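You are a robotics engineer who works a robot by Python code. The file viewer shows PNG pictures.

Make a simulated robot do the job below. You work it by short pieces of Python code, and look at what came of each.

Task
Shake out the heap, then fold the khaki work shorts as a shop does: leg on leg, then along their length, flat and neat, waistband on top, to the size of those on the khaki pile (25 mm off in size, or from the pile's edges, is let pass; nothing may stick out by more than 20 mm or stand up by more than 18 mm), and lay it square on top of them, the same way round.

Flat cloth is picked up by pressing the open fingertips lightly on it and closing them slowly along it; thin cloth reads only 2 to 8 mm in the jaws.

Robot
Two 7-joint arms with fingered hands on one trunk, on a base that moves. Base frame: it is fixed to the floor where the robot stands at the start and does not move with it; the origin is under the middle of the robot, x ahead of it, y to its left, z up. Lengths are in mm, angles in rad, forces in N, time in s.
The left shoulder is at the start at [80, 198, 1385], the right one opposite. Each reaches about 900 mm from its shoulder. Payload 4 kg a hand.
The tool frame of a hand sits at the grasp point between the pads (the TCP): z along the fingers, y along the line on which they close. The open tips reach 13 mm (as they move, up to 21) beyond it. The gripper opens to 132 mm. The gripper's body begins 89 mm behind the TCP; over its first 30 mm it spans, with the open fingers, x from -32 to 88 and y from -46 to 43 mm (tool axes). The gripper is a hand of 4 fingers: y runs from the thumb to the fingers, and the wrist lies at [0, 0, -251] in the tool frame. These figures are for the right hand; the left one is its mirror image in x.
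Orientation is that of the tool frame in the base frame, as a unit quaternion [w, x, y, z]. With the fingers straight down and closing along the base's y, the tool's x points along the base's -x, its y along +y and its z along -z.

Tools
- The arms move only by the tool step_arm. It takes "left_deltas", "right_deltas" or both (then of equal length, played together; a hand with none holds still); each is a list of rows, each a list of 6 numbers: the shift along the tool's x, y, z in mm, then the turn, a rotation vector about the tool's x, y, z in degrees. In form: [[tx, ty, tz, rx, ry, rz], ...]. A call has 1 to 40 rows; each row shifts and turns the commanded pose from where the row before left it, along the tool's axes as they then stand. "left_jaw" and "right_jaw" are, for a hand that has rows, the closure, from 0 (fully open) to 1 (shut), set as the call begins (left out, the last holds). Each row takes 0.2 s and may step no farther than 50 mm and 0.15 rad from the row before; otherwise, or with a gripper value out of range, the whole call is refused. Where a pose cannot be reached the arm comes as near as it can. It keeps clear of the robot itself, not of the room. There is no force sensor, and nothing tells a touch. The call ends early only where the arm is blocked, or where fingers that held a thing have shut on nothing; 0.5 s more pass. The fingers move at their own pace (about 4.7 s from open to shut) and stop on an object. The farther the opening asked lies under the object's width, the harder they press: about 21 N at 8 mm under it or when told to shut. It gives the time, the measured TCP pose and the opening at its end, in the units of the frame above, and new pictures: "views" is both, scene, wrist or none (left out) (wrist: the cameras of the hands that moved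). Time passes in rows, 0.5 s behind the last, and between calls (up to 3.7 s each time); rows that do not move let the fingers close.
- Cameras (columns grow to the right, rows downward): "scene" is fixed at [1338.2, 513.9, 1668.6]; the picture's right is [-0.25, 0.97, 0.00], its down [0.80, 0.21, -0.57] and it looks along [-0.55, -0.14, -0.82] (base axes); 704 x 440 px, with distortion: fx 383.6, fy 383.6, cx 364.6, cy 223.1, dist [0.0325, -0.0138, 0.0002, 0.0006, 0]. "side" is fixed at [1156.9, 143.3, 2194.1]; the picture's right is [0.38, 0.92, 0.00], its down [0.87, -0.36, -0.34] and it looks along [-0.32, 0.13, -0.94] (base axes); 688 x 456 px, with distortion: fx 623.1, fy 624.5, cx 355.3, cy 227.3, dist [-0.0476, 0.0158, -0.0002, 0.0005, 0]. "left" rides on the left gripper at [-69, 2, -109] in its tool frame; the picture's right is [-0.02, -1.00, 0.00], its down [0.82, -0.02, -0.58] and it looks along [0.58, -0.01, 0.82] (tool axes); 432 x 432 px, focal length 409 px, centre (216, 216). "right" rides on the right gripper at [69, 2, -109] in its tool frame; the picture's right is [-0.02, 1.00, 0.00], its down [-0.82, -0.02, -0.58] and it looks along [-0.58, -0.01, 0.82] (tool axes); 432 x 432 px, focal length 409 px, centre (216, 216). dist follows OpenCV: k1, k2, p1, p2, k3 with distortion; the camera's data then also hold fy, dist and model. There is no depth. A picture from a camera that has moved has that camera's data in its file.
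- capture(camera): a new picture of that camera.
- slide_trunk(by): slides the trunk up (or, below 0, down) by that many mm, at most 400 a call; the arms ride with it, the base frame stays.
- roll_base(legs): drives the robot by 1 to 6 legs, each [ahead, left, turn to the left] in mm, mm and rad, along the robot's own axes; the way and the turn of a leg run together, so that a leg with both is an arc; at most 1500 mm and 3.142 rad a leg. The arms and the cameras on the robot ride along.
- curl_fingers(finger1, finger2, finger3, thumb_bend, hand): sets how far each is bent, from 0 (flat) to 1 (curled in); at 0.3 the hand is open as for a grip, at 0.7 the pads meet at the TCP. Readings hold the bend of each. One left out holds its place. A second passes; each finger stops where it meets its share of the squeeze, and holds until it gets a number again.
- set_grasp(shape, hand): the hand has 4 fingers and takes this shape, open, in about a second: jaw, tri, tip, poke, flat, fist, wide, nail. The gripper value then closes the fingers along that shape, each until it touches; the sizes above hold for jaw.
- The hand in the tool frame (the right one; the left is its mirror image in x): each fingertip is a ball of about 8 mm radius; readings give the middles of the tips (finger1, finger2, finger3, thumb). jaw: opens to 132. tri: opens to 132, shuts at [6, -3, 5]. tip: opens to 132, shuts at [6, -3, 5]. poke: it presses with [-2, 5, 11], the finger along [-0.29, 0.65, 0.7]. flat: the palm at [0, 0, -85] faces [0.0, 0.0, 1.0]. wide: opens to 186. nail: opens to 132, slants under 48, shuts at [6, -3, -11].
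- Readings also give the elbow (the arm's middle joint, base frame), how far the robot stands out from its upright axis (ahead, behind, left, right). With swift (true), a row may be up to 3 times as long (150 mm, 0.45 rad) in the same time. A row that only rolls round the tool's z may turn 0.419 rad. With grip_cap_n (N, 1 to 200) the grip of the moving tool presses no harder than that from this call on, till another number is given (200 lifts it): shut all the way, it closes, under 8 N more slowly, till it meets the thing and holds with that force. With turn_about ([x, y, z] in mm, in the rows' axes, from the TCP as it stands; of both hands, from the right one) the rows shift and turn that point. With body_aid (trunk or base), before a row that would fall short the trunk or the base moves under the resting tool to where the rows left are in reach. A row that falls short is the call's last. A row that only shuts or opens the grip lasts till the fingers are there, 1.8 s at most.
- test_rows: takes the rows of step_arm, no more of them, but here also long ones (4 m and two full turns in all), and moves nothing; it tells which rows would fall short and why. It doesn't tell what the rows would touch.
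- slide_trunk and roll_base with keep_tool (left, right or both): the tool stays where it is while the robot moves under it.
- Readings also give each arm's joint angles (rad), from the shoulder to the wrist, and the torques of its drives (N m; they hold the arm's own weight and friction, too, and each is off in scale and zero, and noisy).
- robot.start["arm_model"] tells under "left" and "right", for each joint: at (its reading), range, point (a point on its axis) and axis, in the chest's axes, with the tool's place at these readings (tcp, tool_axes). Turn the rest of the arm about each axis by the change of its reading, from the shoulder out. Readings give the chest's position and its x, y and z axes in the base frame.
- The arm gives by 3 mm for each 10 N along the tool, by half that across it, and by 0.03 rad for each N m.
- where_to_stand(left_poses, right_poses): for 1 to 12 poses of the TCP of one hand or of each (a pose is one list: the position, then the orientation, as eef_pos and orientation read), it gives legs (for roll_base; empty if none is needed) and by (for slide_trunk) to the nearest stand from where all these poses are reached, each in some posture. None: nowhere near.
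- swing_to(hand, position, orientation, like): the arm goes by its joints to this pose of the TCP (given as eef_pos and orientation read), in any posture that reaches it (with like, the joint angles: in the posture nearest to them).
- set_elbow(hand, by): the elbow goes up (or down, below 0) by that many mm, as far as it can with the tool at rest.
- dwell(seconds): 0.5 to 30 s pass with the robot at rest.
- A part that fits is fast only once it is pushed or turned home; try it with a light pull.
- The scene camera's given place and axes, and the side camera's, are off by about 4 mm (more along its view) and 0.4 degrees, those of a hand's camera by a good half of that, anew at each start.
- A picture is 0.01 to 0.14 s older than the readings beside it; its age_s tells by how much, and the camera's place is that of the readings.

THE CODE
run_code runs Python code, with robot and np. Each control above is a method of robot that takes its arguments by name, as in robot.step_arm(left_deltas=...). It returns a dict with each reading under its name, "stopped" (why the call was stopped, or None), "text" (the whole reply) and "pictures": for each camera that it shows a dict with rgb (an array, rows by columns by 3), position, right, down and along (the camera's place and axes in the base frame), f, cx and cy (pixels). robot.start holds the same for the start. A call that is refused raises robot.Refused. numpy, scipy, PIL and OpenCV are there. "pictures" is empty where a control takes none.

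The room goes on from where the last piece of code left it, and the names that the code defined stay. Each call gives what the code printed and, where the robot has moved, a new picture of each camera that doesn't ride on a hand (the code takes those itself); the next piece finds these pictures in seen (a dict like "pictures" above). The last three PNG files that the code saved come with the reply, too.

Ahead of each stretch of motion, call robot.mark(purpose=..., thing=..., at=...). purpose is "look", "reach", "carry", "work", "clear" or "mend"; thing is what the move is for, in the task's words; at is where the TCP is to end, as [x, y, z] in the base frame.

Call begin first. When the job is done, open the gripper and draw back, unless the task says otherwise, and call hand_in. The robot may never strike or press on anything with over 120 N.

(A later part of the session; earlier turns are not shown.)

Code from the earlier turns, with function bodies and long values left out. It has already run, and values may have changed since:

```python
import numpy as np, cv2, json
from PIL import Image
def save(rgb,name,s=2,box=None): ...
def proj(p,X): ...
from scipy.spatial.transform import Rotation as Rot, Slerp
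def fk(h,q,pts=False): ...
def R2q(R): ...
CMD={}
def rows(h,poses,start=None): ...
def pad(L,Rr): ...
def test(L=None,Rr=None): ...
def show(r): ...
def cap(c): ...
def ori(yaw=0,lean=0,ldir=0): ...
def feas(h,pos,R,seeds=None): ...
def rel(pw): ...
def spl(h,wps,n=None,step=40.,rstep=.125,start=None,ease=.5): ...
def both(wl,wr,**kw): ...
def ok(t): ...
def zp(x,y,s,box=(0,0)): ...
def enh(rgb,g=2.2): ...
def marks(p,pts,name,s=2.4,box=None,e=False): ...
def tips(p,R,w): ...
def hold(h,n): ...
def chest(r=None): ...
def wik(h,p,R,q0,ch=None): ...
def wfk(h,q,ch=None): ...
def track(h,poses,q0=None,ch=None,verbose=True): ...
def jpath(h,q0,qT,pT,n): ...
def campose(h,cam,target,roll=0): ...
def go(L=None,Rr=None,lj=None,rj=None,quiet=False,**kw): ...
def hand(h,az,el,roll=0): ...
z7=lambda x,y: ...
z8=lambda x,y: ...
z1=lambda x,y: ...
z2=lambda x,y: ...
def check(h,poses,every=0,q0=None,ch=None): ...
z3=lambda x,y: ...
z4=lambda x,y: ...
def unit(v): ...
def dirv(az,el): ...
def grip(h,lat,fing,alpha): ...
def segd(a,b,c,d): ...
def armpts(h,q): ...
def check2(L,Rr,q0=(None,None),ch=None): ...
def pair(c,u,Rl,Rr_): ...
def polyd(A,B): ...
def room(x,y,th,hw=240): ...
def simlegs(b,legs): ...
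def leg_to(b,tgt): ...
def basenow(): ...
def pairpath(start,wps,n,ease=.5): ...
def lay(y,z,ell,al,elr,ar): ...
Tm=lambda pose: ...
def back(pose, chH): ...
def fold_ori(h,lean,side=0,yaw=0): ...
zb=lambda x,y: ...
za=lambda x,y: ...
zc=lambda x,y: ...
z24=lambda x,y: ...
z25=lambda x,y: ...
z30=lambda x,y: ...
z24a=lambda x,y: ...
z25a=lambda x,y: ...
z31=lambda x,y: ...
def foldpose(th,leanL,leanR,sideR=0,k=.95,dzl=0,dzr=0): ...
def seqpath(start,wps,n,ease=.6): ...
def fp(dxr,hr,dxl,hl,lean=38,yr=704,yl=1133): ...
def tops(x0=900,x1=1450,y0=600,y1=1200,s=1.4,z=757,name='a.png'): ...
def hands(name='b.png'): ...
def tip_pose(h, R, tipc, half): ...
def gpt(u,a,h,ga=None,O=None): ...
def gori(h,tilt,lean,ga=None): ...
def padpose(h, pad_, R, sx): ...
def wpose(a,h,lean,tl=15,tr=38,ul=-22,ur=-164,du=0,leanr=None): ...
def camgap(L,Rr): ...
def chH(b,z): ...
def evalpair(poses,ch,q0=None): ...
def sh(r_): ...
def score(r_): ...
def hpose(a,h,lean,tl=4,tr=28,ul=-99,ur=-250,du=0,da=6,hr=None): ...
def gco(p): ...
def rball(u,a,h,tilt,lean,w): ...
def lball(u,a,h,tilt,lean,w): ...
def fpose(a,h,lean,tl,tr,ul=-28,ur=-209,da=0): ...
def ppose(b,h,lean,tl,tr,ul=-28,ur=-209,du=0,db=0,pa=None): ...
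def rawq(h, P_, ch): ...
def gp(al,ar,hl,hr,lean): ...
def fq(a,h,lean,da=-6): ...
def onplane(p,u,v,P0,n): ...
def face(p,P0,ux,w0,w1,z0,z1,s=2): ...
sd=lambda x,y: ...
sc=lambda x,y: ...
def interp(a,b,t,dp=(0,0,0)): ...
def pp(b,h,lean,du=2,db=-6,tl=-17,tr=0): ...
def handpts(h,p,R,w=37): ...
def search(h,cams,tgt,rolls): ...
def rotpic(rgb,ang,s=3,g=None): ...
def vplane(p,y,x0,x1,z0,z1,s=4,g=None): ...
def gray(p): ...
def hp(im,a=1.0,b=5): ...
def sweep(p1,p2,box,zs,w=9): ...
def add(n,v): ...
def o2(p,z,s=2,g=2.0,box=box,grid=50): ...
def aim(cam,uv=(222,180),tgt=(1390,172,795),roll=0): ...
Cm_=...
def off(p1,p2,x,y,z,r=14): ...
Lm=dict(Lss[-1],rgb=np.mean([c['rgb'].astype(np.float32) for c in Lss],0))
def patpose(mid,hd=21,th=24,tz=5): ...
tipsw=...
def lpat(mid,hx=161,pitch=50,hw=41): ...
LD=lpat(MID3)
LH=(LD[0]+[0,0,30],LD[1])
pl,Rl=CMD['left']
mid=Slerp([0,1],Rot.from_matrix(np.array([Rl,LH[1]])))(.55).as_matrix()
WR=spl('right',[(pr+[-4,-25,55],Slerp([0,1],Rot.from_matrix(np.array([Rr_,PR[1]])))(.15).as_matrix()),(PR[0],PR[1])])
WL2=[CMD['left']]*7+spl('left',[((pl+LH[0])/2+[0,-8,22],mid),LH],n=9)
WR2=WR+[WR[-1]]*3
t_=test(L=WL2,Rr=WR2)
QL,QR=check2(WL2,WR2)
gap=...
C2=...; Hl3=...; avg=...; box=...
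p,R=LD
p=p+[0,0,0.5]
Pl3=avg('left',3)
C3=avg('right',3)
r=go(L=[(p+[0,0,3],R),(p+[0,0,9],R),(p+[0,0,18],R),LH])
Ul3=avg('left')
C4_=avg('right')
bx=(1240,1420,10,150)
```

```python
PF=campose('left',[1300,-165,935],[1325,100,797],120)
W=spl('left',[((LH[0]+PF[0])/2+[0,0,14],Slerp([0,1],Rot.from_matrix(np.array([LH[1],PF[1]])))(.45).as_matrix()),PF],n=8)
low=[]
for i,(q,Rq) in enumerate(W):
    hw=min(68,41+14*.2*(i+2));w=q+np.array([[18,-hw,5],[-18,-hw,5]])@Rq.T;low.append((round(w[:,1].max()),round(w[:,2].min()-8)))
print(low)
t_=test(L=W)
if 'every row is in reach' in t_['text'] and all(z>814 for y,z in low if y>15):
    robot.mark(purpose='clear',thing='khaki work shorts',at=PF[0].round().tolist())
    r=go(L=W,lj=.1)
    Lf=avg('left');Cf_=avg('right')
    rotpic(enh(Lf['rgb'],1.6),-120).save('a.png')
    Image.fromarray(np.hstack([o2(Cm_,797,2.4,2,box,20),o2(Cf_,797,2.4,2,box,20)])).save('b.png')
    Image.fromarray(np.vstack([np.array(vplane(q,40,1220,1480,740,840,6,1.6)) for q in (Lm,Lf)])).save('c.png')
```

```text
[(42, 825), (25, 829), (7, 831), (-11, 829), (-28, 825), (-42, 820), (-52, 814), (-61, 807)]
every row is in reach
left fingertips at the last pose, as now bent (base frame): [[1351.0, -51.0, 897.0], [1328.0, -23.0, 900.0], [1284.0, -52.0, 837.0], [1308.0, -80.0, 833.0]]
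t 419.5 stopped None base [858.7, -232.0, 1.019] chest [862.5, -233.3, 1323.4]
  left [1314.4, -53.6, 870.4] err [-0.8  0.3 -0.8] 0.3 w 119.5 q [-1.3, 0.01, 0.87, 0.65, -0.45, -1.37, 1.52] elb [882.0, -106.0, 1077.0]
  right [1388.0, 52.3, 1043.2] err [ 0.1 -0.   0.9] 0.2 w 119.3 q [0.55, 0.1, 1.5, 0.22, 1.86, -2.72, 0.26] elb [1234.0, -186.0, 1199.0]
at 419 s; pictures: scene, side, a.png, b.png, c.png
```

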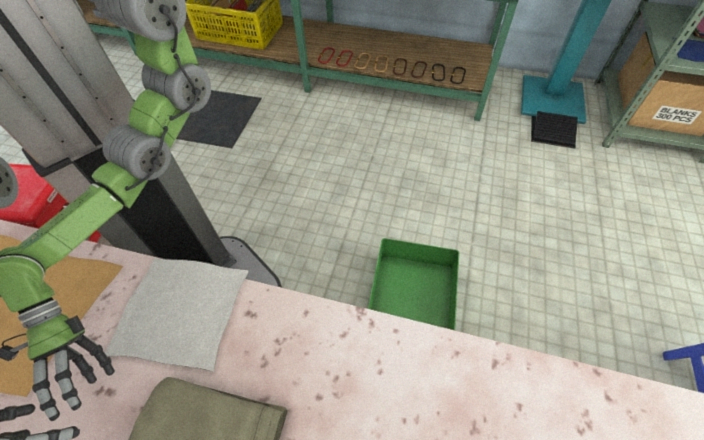

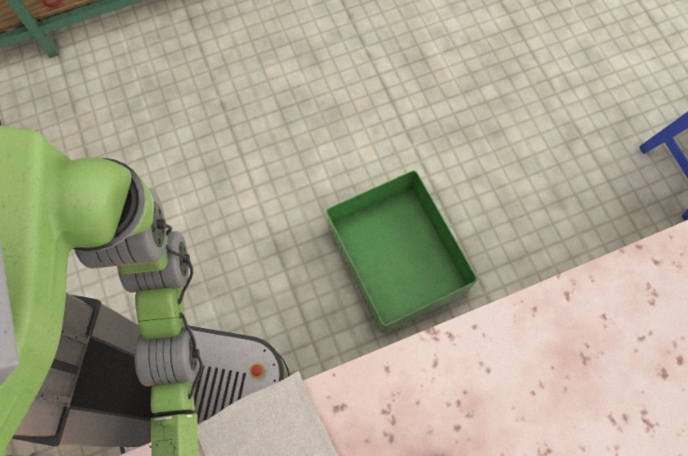

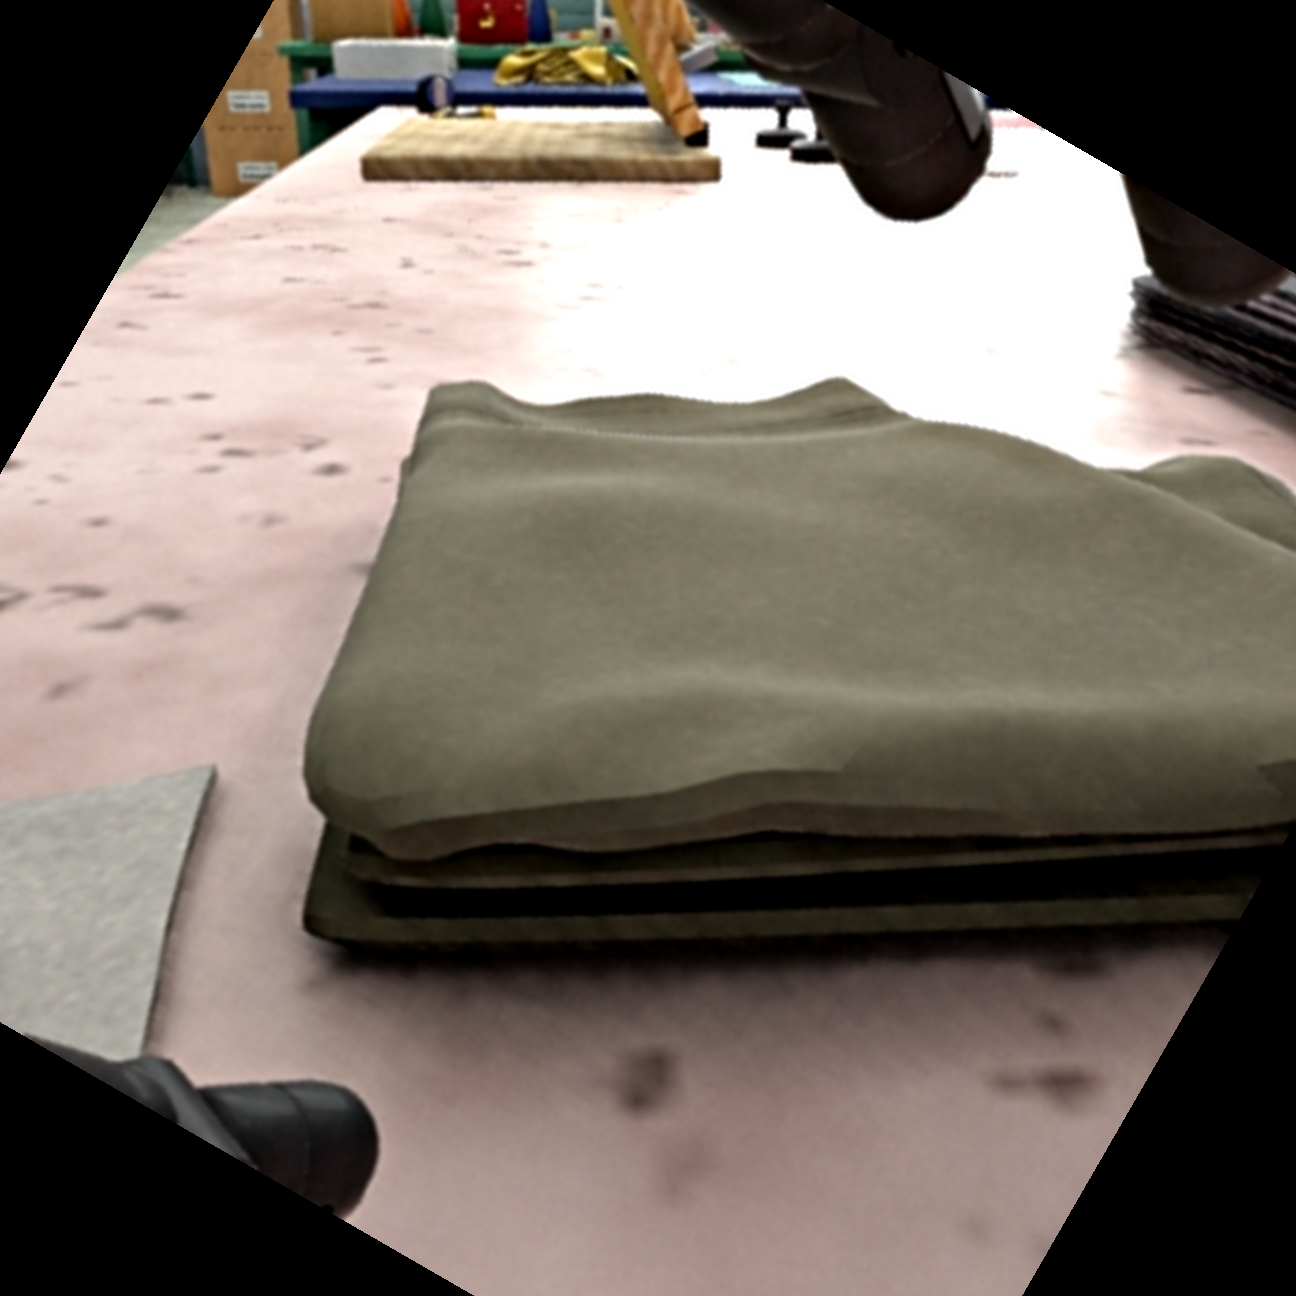

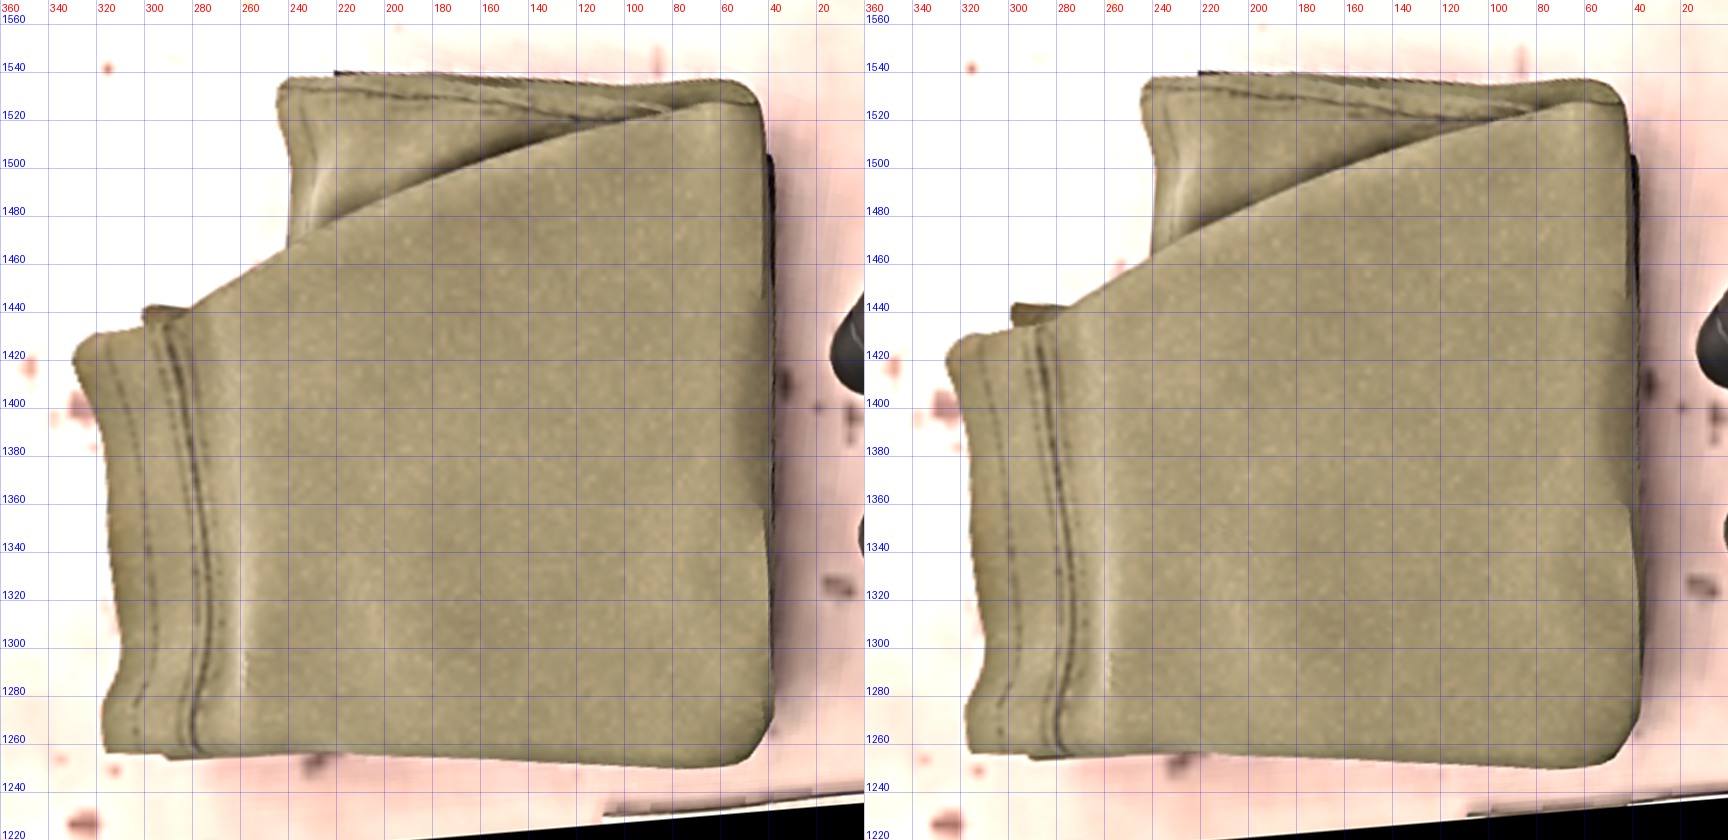

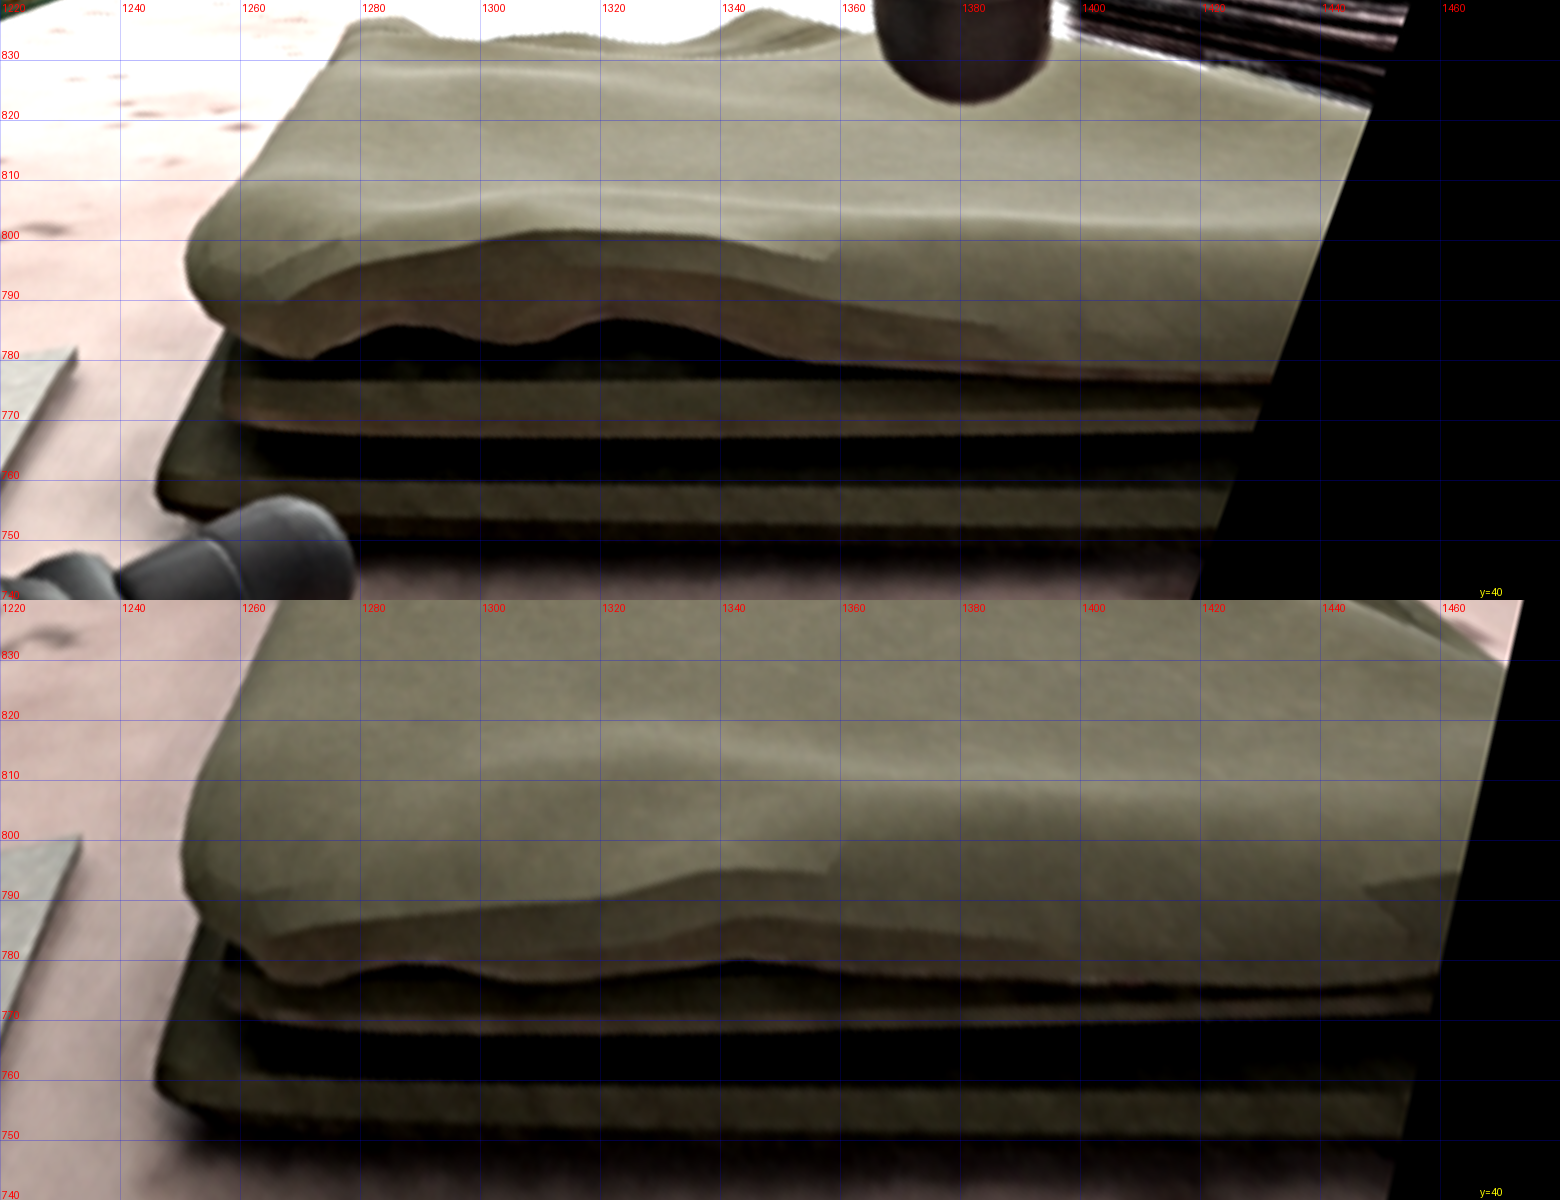

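```python
Q=np.array([[1526,60,803],[1522,85,803],[1514,115,803]],float)
for n in ('Hr','Pr','Ur','Hr2','Ur2','Lm','Lf','Bm','Cf_','Hl3'):
    print(n,np.round(globals()[n]['position']),proj(globals()[n],Q)[0].round().tolist())
for cam,tg,roll in (([1300,-190,930],[1440,90,797],120),([1310,-190,925],[1440,90,797],120),([1310,-190,925],[1420,90,800],130),([1290,-185,930],[1430,90,797],110)):
    PG=campose('left',cam,tg,roll)
    W=spl('left',[PG])
    print(cam,PG[0].round());check2(W,[CMD['right']]*len(W))
    T=np.array([[18,68,5],[-18,68,5],[18,-68,5],[-18,-68,5.]]);print((PG[0]+T@PG[1].T).round().tolist())
    Cl=PG[1]@np.array([[0,-1,0],[.8165,0,-.5774],[.5774,0,.8165]]).T
    print(proj(dict(Lf,position=np.array(cam,float),right=Cl[:,0],down=Cl[:,1],along=Cl[:,2]),Q)[0].round().tolist())
save(Lf['rgb'],'a.png',2)
```

```text
Hr [1396.  146.  924.] [[-145.0, 72.0], [-65.0, 83.0], [24.0, 88.0]]
Pr [1396.  146.  888.] [[-200.0, 151.0], [-107.0, 161.0], [-4.0, 165.0]]
Ur [1396.  146.  924.] [[-145.0, 73.0], [-66.0, 84.0], [24.0, 89.0]]
Hr2 [1346.  219.  885.] [[-4648.0, -1308.0], [-2309.0, -595.0], [-1306.0, -302.0]]
Ur2 [1349.  219.  887.] [[-4812.0, -1417.0], [-2345.0, -639.0], [-1315.0, -327.0]]
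Lm [1296. -165.  865.] [[27.0, -96.0], [38.0, -56.0], [51.0, -13.0]]
Lf [1300. -166.  933.] [[69.0, -50.0], [70.0, -16.0], [73.0, 22.0]]
Bm [1386.  124. 1125.] [[16.0, 269.0], [49.0, 276.0], [89.0, 281.0]]
Cf_ [ 1.380e+03 -1.000e+00  1.161e+03] [[127.0, 340.0], [154.0, 330.0], [183.0, 314.0]]
Hl3 [1351.   -9.  944.] [[222.0, -1103.0], [140.0, -822.0], [82.0, -589.0]]
[1300, -190, 930] [1356.  -88.  875.]
left n 4 maxerr 0.0 elbow x min 120 j3 x min 78 wrist dist 541..542 j5 -0.49..-0.46 j6 -1.29..-1.01 j7 1.08..1.43 end [-1.27 -0.02  0.87  0.67 -0.48 -1.01  1.08]
right n 4 maxerr 0.0 elbow x min 236 j3 x min 94 wrist dist 496..496 j5 1.86..1.86 j6 -2.72..-2.72 j7 0.27..0.27 end [ 0.55  0.11  1.49  0.22  1.86 -2.72  0.27]
arm gap [148, 155] hand dist 214..220
[[1395.0, -64.0, 929.0], [1407.0, -97.0, 924.0], [1314.0, -75.0, 821.0], [1325.0, -108.0, 815.0]]
[[153.0, 130.0], [157.0, 153.0], [162.0, 180.0]]
[1310, -190, 925] [1364.  -86.  871.]
left n 4 maxerr 0.0 elbow x min 120 j3 x min 79 wrist dist 545..553 j5 -0.52..-0.47 j6 -1.29..-1.01 j7 1.14..1.44 end [-1.27  0.04  0.82  0.63 -0.52 -1.01  1.14]
right n 4 maxerr 0.0 elbow x min 236 j3 x min 94 wrist dist 496..496 j5 1.86..1.86 j6 -2.72..-2.72 j7 0.27..0.27 end [ 0.55  0.11  1.49  0.22  1.86 -2.72  0.27]
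arm gap [148, 156] hand dist 214..221
[[1401.0, -61.0, 925.0], [1414.0, -94.0, 920.0], [1321.0, -73.0, 817.0], [1333.0, -107.0, 811.0]]
[[152.0, 127.0], [156.0, 150.0], [161.0, 178.0]]
[1310, -190, 925] [1356.  -83.  870.]
left n 4 maxerr 0.0 elbow x min 121 j3 x min 80 wrist dist 546..556 j5 -0.44..-0.41 j6 -1.32..-1.17 j7 1.04..1.42 end [-1.28  0.1   0.85  0.57 -0.41 -1.17  1.04]
right n 4 maxerr 0.0 elbow x min 236 j3 x min 94 wrist dist 496..496 j5 1.86..1.86 j6 -2.72..-2.72 j7 0.27..0.27 end [ 0.55  0.11  1.49  0.22  1.86 -2.72  0.27]
arm gap [145, 142] hand dist 214..221
[[1402.0, -62.0, 920.0], [1413.0, -94.0, 910.0], [1306.0, -67.0, 824.0], [1317.0, -100.0, 814.0]]
[[123.0, 119.0], [131.0, 142.0], [141.0, 168.0]]
[1290, -185, 930] [1348.  -84.  875.]
left n 4 maxerr 0.0 elbow x min 115 j3 x min 74 wrist dist 534..540 j5 -0.63..-0.48 j6 -1.28..-0.92 j7 1.29..1.47 end [-1.28 -0.09  0.84  0.76 -0.63 -0.92  1.29]
right n 4 maxerr 0.0 elbow x min 236 j3 x min 94 wrist dist 496..496 j5 1.86..1.86 j6 -2.72..-2.72 j7 0.27..0.27 end [ 0.55  0.11  1.49  0.22  1.86 -2.72  0.27]
arm gap [151, 169] hand dist 214..219
[[1377.0, -53.0, 932.0], [1391.0, -86.0, 931.0], [1313.0, -77.0, 815.0], [1327.0, -110.0, 814.0]]
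[[163.0, 112.0], [163.0, 136.0], [164.0, 164.0]]
Traceback (most recent call last):
  File "code194", line 11, in <module>
    save(Lf['rgb'],'a.png',2)
    ~~~~^^^^^^^^^^^^^^^^^^^^^
  File "code1", line 10, in save
    im=Image.fromarray(rgb)
TypeError: Cannot handle this data type: (1, 1, 3), <f4
at 419 s; pictures: none, as the robot has not moved
```

```python
PG=campose('left',[1308,-205,925],[1435,90,797],120)
W=spl('left',[PG]);t_=test(L=W);QL,QR=check2(W,[CMD['right']]*len(W))
if 'every row is in reach' in t_['text'] and min(fk('left',q,True)[2][3,0] for q in QL)>108:
    robot.mark(purpose='clear',thing='khaki work shorts',at=PG[0].round().tolist())
    r=go(L=W)
    Lg=avg('left')
    rotpic(enh(Lg['rgb'],1.6),-120).save('a.png')
    Image.fromarray(np.vstack([np.array(vplane(Lg,y,1380,1620,750,850,6,1.6)) for y in (45,70)])).save('b.png');print(Lg['position'])
```

```text
every row is in reach
left fingertips at the last pose, as now bent (base frame): [[1409.0, -106.0, 919.0], [1396.0, -73.0, 926.0], [1317.0, -86.0, 817.0], [1329.0, -120.0, 810.0]]
left n 4 maxerr 0.4 elbow x min 119 j3 x min 79 wrist dist 545..555 j5 -0.56..-0.47 j6 -1.31..-1.07 j7 1.23..1.46 end [-1.32  0.06  0.81  0.63 -0.56 -1.07  1.23]
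right n 4 maxerr 0.0 elbow x min 236 j3 x min 94 wrist dist 496..496 j5 1.86..1.86 j6 -2.72..-2.72 j7 0.27..0.27 end [ 0.55  0.11  1.49  0.22  1.86 -2.72  0.27]
arm gap [146, 149] hand dist 215..228
t 420.8 stopped None base [858.7, -232.0, 1.019] chest [862.8, -233.3, 1323.4]
  left [1358.7, -98.7, 871.3] err [-0.2 -0.1 -1.3] 0.2 w 119.5 q [-1.32, 0.06, 0.8, 0.63, -0.56, -1.08, 1.23] elb [888.0, -110.0, 1075.0]
  right [1388.2, 52.3, 1043.1] err [ 0.3 -0.   0.8] 0.2 w 119.3 q [0.55, 0.1, 1.5, 0.22, 1.86, -2.72, 0.26] elb [1234.0, -186.0, 1199.0]
[1308.5 -206.3  923.2]
at 421 s; pictures: scene, side, a.png, b.png
```

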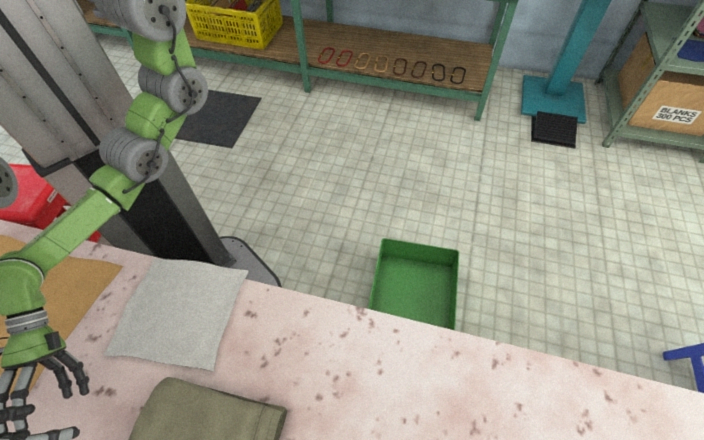

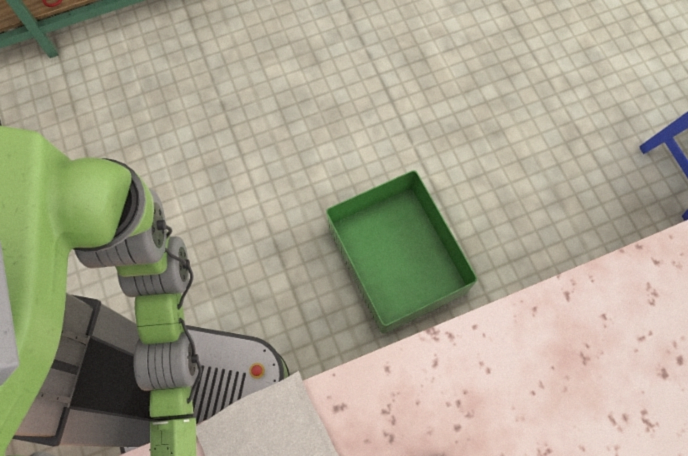

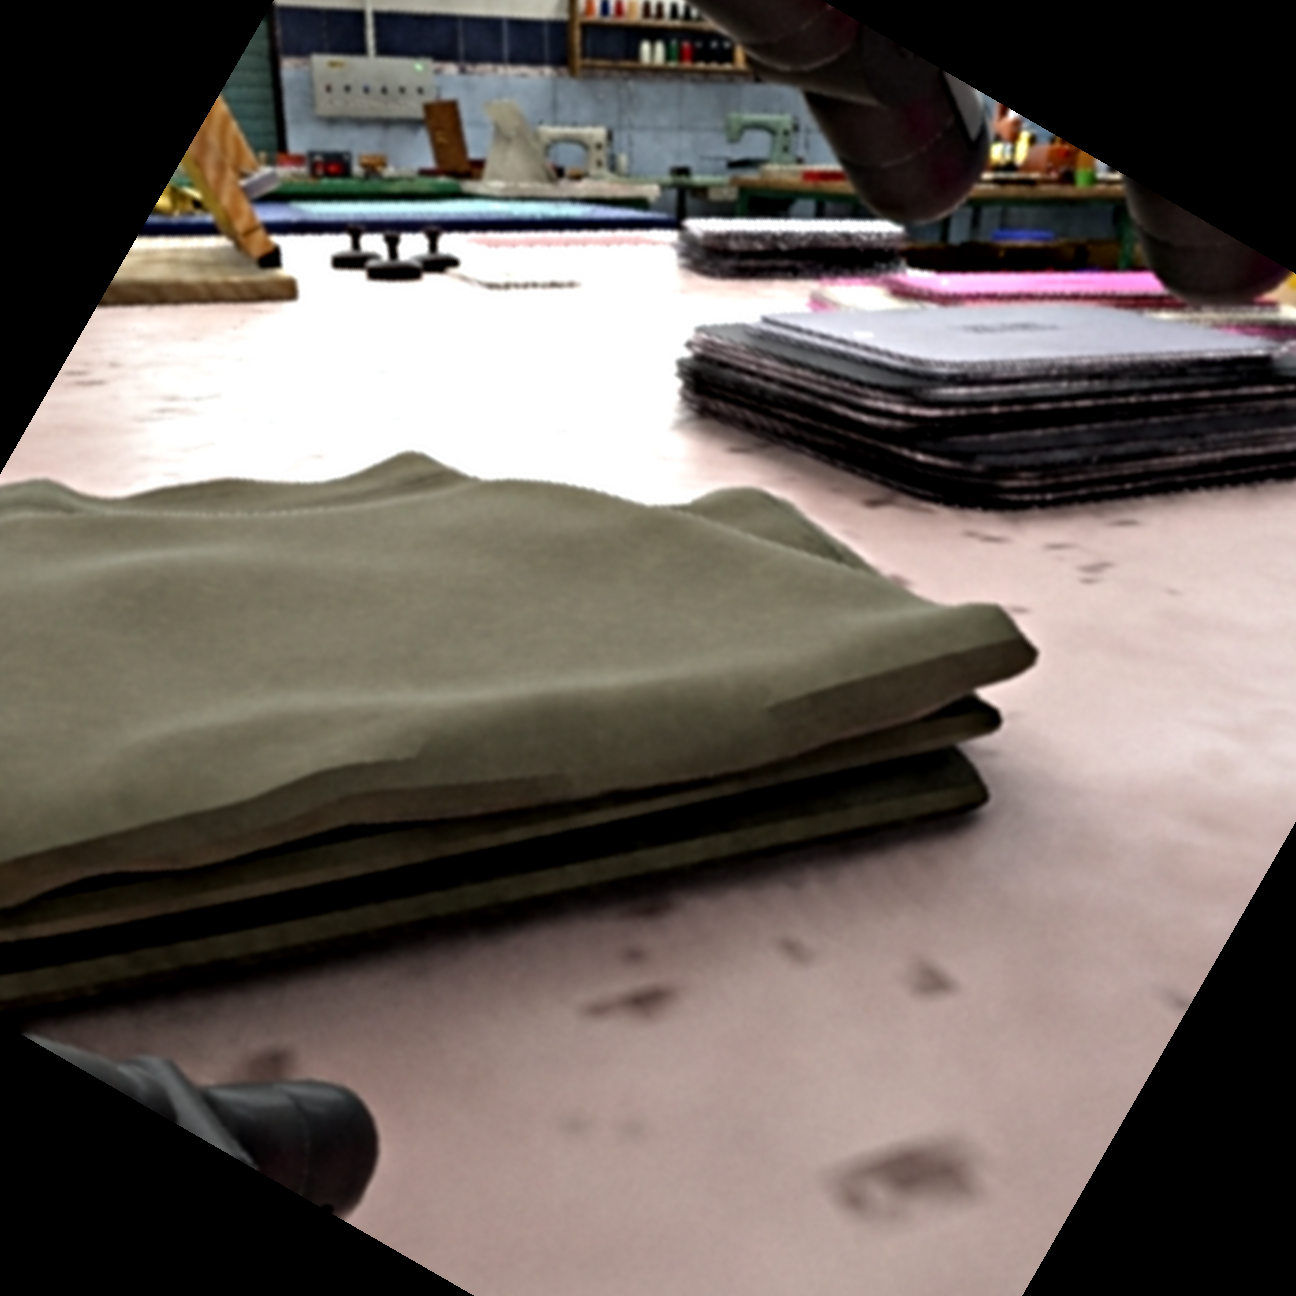

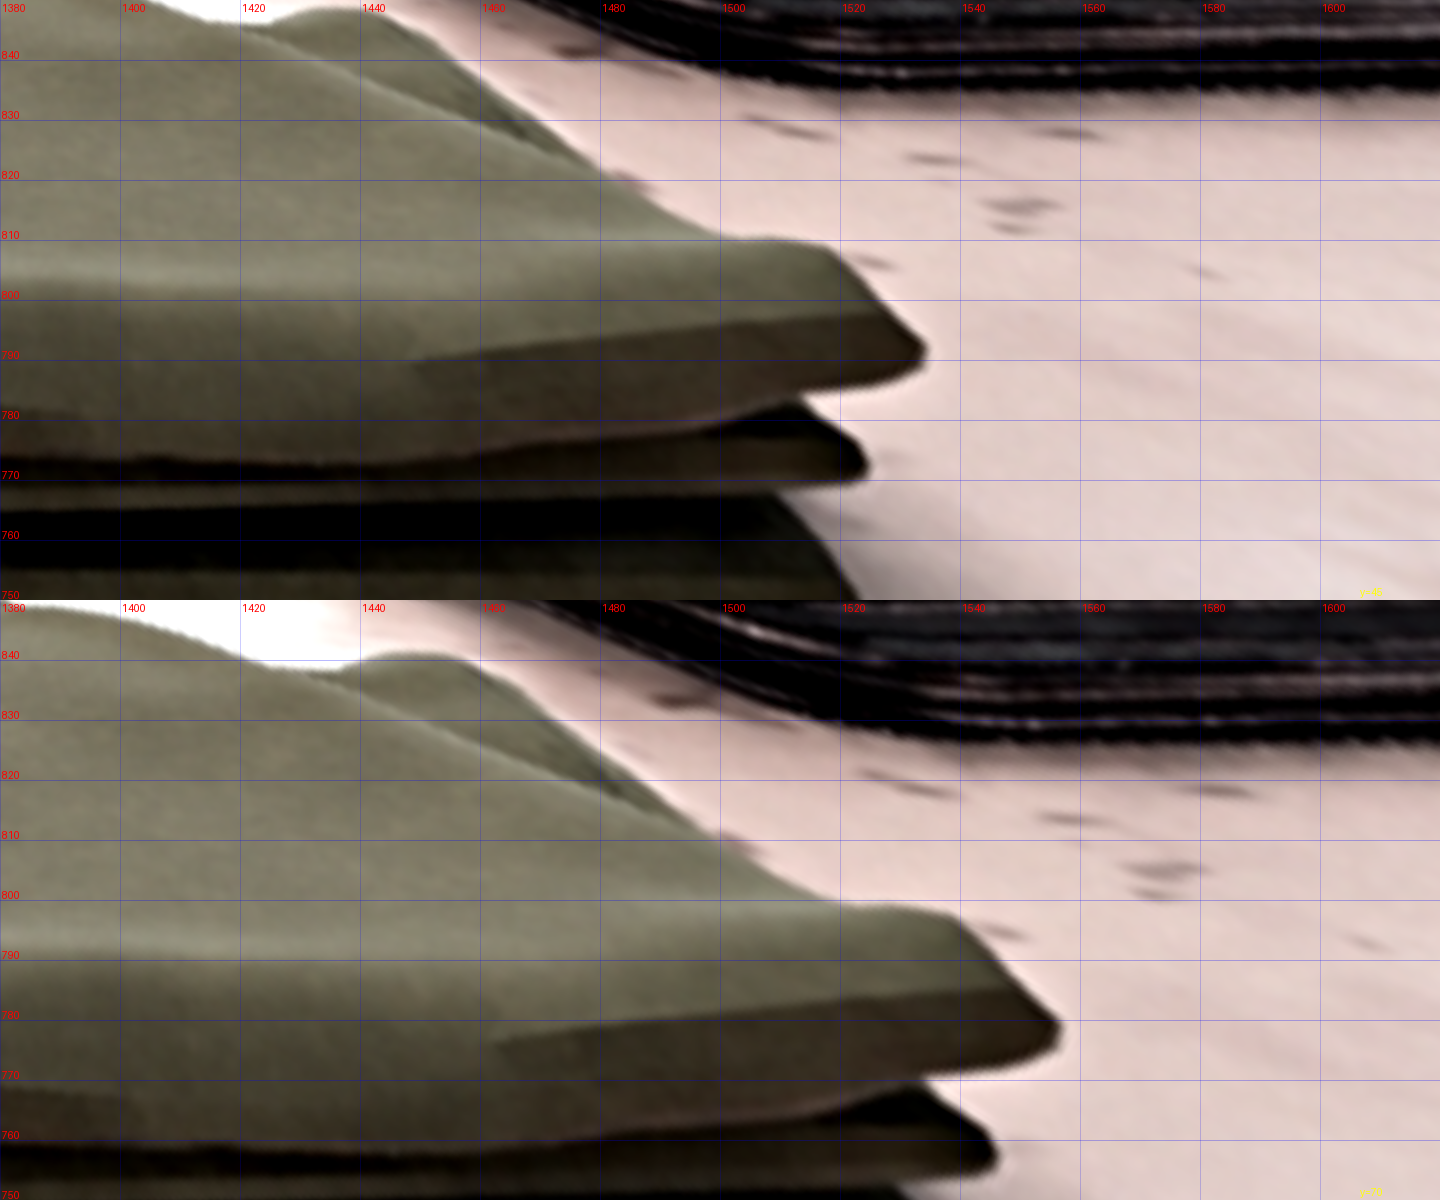

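```python
MID4=np.array([1508,86.5,799.5])
Dn=patpose(MID4,13,20,tz=5.7);H4=(Dn[0]+[0,0,34],Dn[1])
pr,Rr_=CMD['right']
W=spl('right',[(H4[0]+[-14,-4,50],Slerp([0,1],Rot.from_matrix(np.array([Rr_,H4[1]])))(.85).as_matrix()),H4],n=11)
p,R=Dn;Wd=[(p+[0,0,20],R),(p+[0,0,11],R),(p+[0,0,5],R),(p+[0,0,1],R),(p+[0,0,0],R)]
t_=test(Rr=W+Wd);QL,QR=check2([CMD['left']]*len(W+Wd),W+Wd)
gap=min(min(segd(armpts('left',ql)[i],armpts('left',ql)[i+1],armpts('right',qr)[j],armpts('right',qr)[j+1]) for i in range(5) for j in range(5)) for ql,qr in zip(QL,QR));print(gap)
if 'every row is in reach' in t_['text'] and gap>120:
    robot.mark(purpose='reach',thing='far fold corner of the khaki work shorts',at=H4[0].round().tolist())
    r=go(Rr=W,rj=.66);tw=tipsw(r);print(tw)
    Hr4=cap('right');Hl4=avg('left',3)
    save(enh(Hr4['rgb'],2),'a.png',2);vplane(Hl4,57,1380,1620,750,870,6,1.6).save('b.png')
```

```text
right hand would fall short: row 11 (row 11: the arm would meet the other arm; short by 22.0 mm and 0.052 rad; another posture of the arm reaches the last pose; with body_aid the robot looks for a place from which the rows are in reach)
right fingertips at the last pose, as now bent (base frame): [[1493.0, 152.0, 800.0], [1526.0, 160.0, 813.0], [1556.0, 28.0, 813.0], [1524.0, 20.0, 801.0]]
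left n 16 maxerr 0.0 elbow x min 119 j3 x min 81 wrist dist 555..555 j5 -0.56..-0.56 j6 -1.07..-1.07 j7 1.23..1.23 end [-1.32  0.06  0.81  0.63 -0.56 -1.07  1.23]
right n 16 maxerr 0.3 elbow x min 244 j3 x min 98 wrist dist 500..571 j5 0.30..1.78 j6 -2.70..-1.60 j7 -0.56..0.23 end [ 0.27  0.35  0.36  0.94  0.3  -1.6  -0.56]
arm gap [149, 144, 131, 111, 94, 82, 79, 79] hand dist 227..257
78.97657371112102
at 421 s; pictures: scene, side
```

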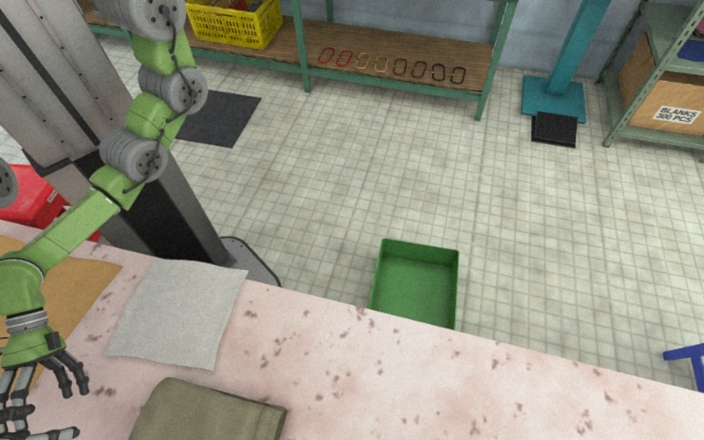

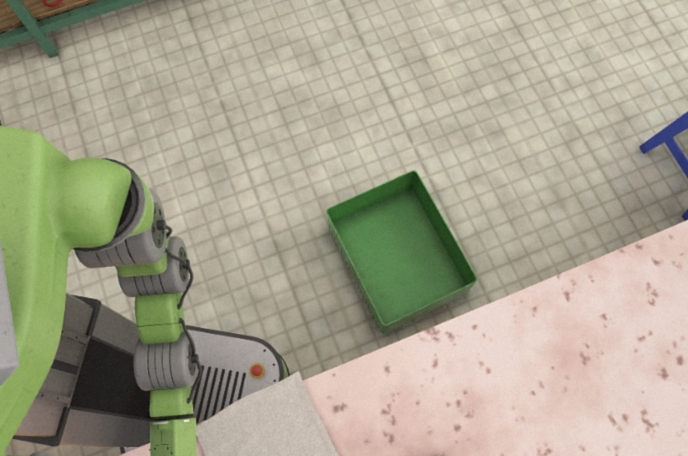

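```python
def mingap(QL,QR): return min(min(segd(armpts('left',ql)[i],armpts('left',ql)[i+1],armpts('right',qr)[j],armpts('right',qr)[j+1]) for i in range(5) for j in range(5)) for ql,qr in zip(QL,QR))
def plan4(hd,th):
    Dn=patpose(MID4,hd,th,tz=5.7);H4=(Dn[0]+[0,0,34],Dn[1])
    W=spl('right',[(H4[0]+[-14,-4,50],Slerp([0,1],Rot.from_matrix(np.array([Rr_,H4[1]])))(.85).as_matrix()),H4],n=11)
    p,R=Dn;return Dn,H4,W,[(p+[0,0,20],R),(p+[0,0,11],R),(p+[0,0,5],R),(p+[0,0,1],R),(p+[0,0,0],R)]
for th in (10,6,3):
    Dn,H4,W,Wd=plan4(13,th);print(th)
    QL,QR=check2([CMD['left']]*len(W+Wd),W+Wd);print(mingap(QL,QR))
```

```text
10
left n 16 maxerr 0.0 elbow x min 119 j3 x min 81 wrist dist 555..555 j5 -0.56..-0.56 j6 -1.07..-1.07 j7 1.23..1.23 end [-1.32  0.06  0.81  0.63 -0.56 -1.07  1.23]
right n 16 maxerr 0.3 elbow x min 246 j3 x min 101 wrist dist 504..601 j5 0.44..1.78 j6 -2.70..-1.71 j7 -0.56..0.23 end [ 0.31  0.55  0.25  0.78  0.44 -1.71 -0.56]
arm gap [149, 146, 140, 131, 123, 119, 119, 119] hand dist 225..259
118.49022781579568
6
left n 16 maxerr 0.0 elbow x min 119 j3 x min 81 wrist dist 555..555 j5 -0.56..-0.56 j6 -1.07..-1.07 j7 1.23..1.23 end [-1.32  0.06  0.81  0.63 -0.56 -1.07  1.23]
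right n 16 maxerr 0.4 elbow x min 247 j3 x min 102 wrist dist 506..615 j5 0.48..1.78 j6 -2.70..-1.73 j7 -0.57..0.23 end [ 0.32  0.66  0.18  0.7   0.48 -1.73 -0.57]
arm gap [149, 146, 144, 140, 136, 136, 137, 139] hand dist 224..259
135.96159989582168
3
left n 16 maxerr 0.0 elbow x min 119 j3 x min 81 wrist dist 555..555 j5 -0.56..-0.56 j6 -1.07..-1.07 j7 1.23..1.23 end [-1.32  0.06  0.81  0.63 -0.56 -1.07  1.23]
right n 16 maxerr 0.4 elbow x min 248 j3 x min 103 wrist dist 508..626 j5 0.51..1.78 j6 -2.70..-1.73 j7 -0.58..0.23 end [ 0.33  0.75  0.11  0.62  0.51 -1.73 -0.58]
arm gap [149, 147, 147, 147, 147, 151, 154, 156] hand dist 223..260
146.39293018634925
at 421 s; pictures: none, as the robot has not moved
```

```python
Dn,H4,W,Wd=plan4(13,6)
t_=test(Rr=W+Wd)
if 'every row is in reach' in t_['text']:
    robot.mark(purpose='reach',thing='far fold corner of the khaki work shorts',at=H4[0].round().tolist())
    r=go(Rr=W,rj=.66);tw=tipsw(r);print(tw)
    Hr4=cap('right');Hl4=avg('left',3)
    save(enh(Hr4['rgb'],2),'a.png',2);vplane(Hl4,57,1380,1620,750,870,6,1.6).save('b.png')
```

```text
every row is in reach
right fingertips at the last pose, as now bent (base frame): [[1493.0, 152.0, 800.0], [1528.0, 161.0, 805.0], [1559.0, 28.0, 805.0], [1524.0, 20.0, 801.0]]
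t 423.3 stopped None base [858.7, -232.0, 1.019] chest [863.1, -232.4, 1324.8]
  left [1358.5, -98.5, 871.2] err [-0.4  0.1 -1.4] 0.1 w 119.5 q [-1.32, 0.06, 0.83, 0.59, -0.57, -1.06, 1.24] elb [889.0, -111.0, 1079.0]
  right [1526.1, 90.5, 841.9] err [1.2 0.1 0.8] 0.2 w 44.8 q [0.33, 0.59, 0.34, 0.71, 0.54, -1.86, -0.52] elb [1261.0, -111.0, 1112.0]
[[1502.7  115.4  834.5]
 [1537.3  124.3  839.1]
 [1550.2   65.9  838.9]
 [1516.1   56.3  835.3]]
at 423 s; pictures: scene, side, a.png, b.png
```

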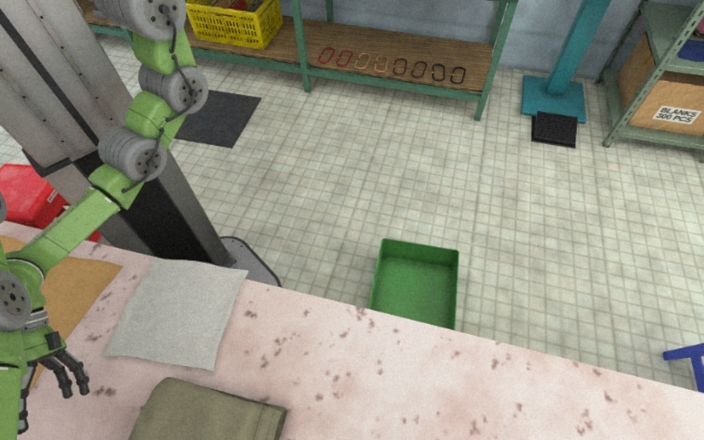

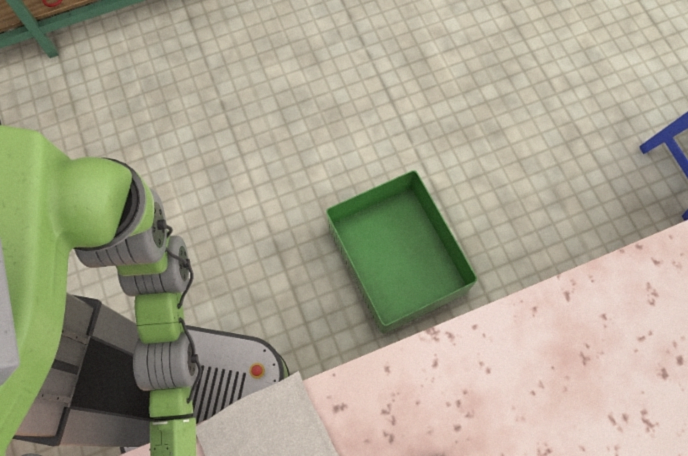

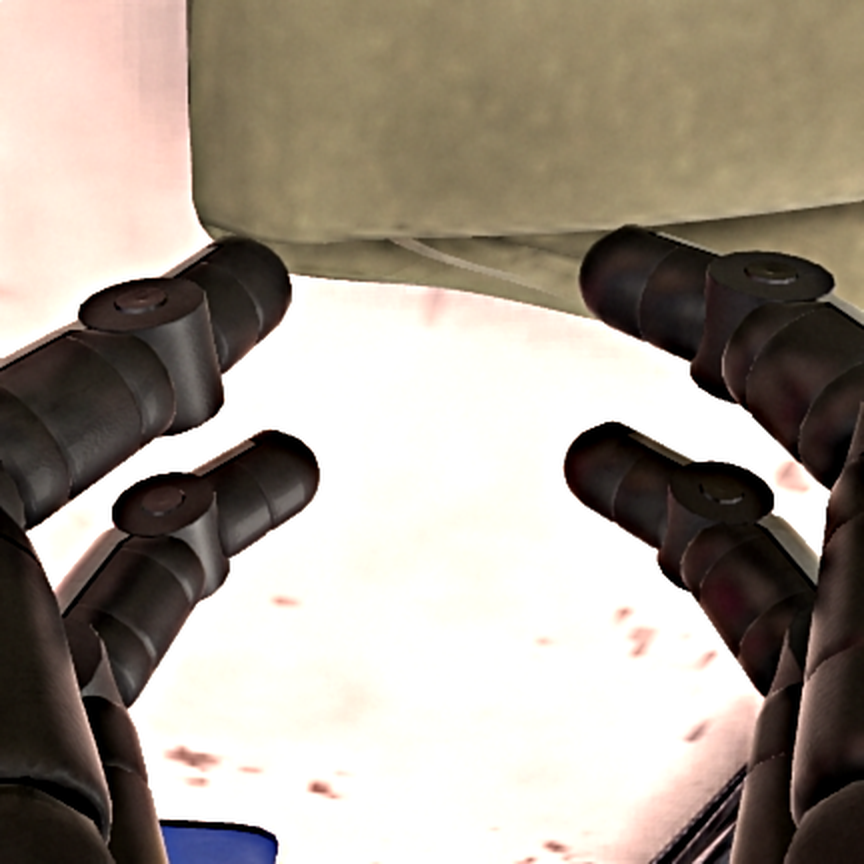

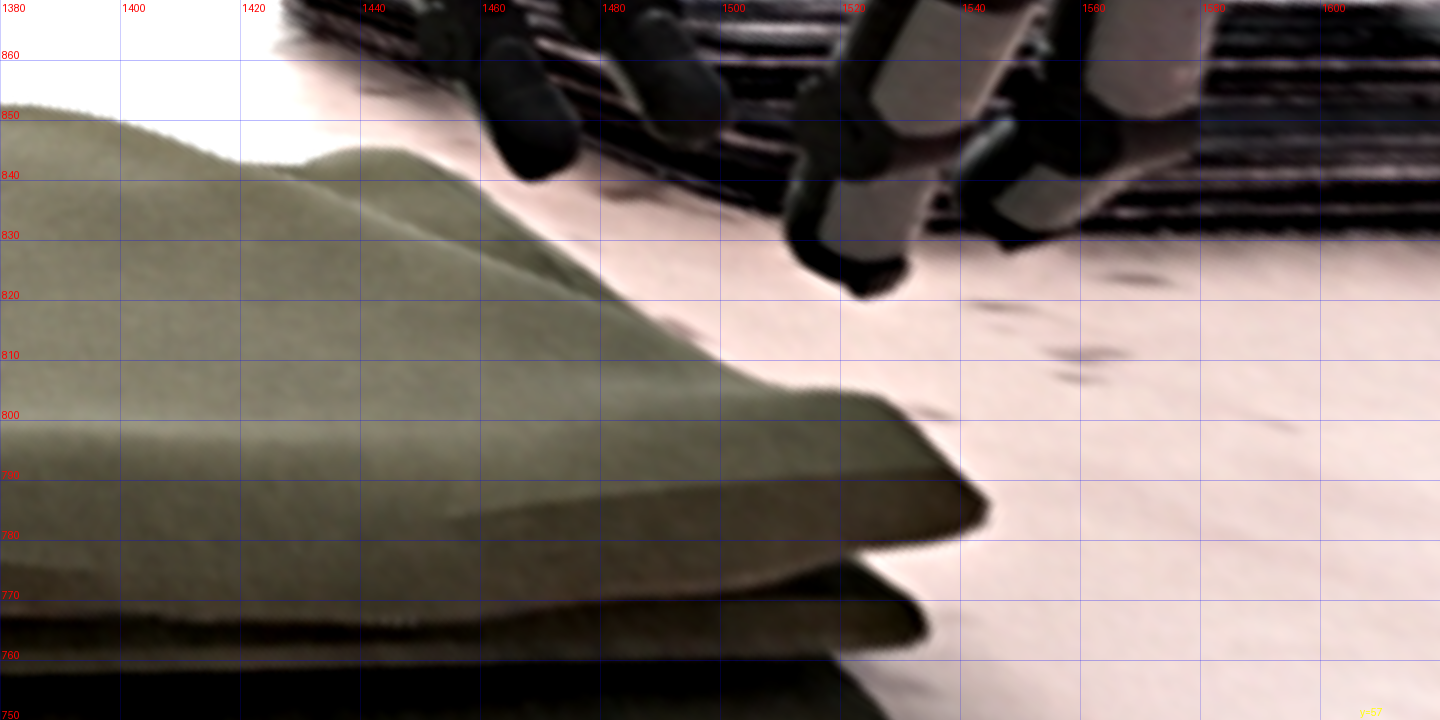

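```python
p,R=Dn;p=p+[-1,1,-1.5]
robot.mark(purpose='work',thing='press the far fold corner of the khaki work shorts flat',at=p.round().tolist())
r=go(Rr=[(p+[0,0,22],R),(p+[0,0,13],R),(p+[0,0,6],R),(p+[0,0,2],R),(p,R)]);print(r['right_fingertips'],tipsw(r))
Pl4=avg('left',3);Pr4=cap('right')
robot.mark(purpose='clear',thing='khaki work shorts',at=H4[0].round().tolist())
r=go(Rr=[(p+[0,0,3],R),(p+[0,0,9],R),(p+[0,0,20],R),H4])
Ul4=avg('left',3);Ur4=cap('right')
Image.fromarray(np.hstack([enh(q['rgb'],2) for q in (Hr4,Pr4,Ur4)])).resize((1944,648),Image.LANCZOS).save('a.png')
Image.fromarray(np.vstack([np.array(vplane(q,57,1320,1580,760,860,5,1.6)) for q in (Hl4,Pl4,Ul4)])).save('b.png')
```

```text
t 424.6 stopped None base [858.7, -232.0, 1.019] chest [863.0, -232.7, 1324.8]
  left [1358.5, -98.7, 871.1] err [-0.4 -0.1 -1.5] 0.1 w 119.5 q [-1.32, 0.06, 0.83, 0.59, -0.57, -1.06, 1.24] elb [889.0, -111.0, 1079.0]
  right [1524.4, 91.3, 805.9] err [ 0.5 -0.1  0.3] 0.2 w 44.8 q [0.32, 0.64, 0.24, 0.65, 0.47, -1.71, -0.58] elb [1263.0, -109.0, 1110.0]
[[17.9, 29.6, 5.5], [-18.1, 30.4, 4.6], [-17.5, -29.4, 4.9], [18.0, -31.1, 4.9]] [[1501.   116.3  798.5]
 [1535.6  125.   803.2]
 [1548.4   66.6  802.9]
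 [1514.4   57.1  799.2]]
t 425.8 stopped None base [858.7, -232.0, 1.019] chest [862.8, -232.9, 1324.8]
  left [1358.4, -98.8, 871.2] err [-0.5 -0.2 -1.4] 0.1 w 119.5 q [-1.32, 0.06, 0.83, 0.59, -0.57, -1.06, 1.24] elb [889.0, -111.0, 1079.0]
  right [1525.3, 90.0, 841.6] err [ 0.4 -0.4  0.5] 0.2 w 44.8 q [0.33, 0.58, 0.35, 0.7, 0.54, -1.86, -0.52] elb [1260.0, -112.0, 1112.0]
at 426 s; pictures: scene, side, a.png, b.png
```

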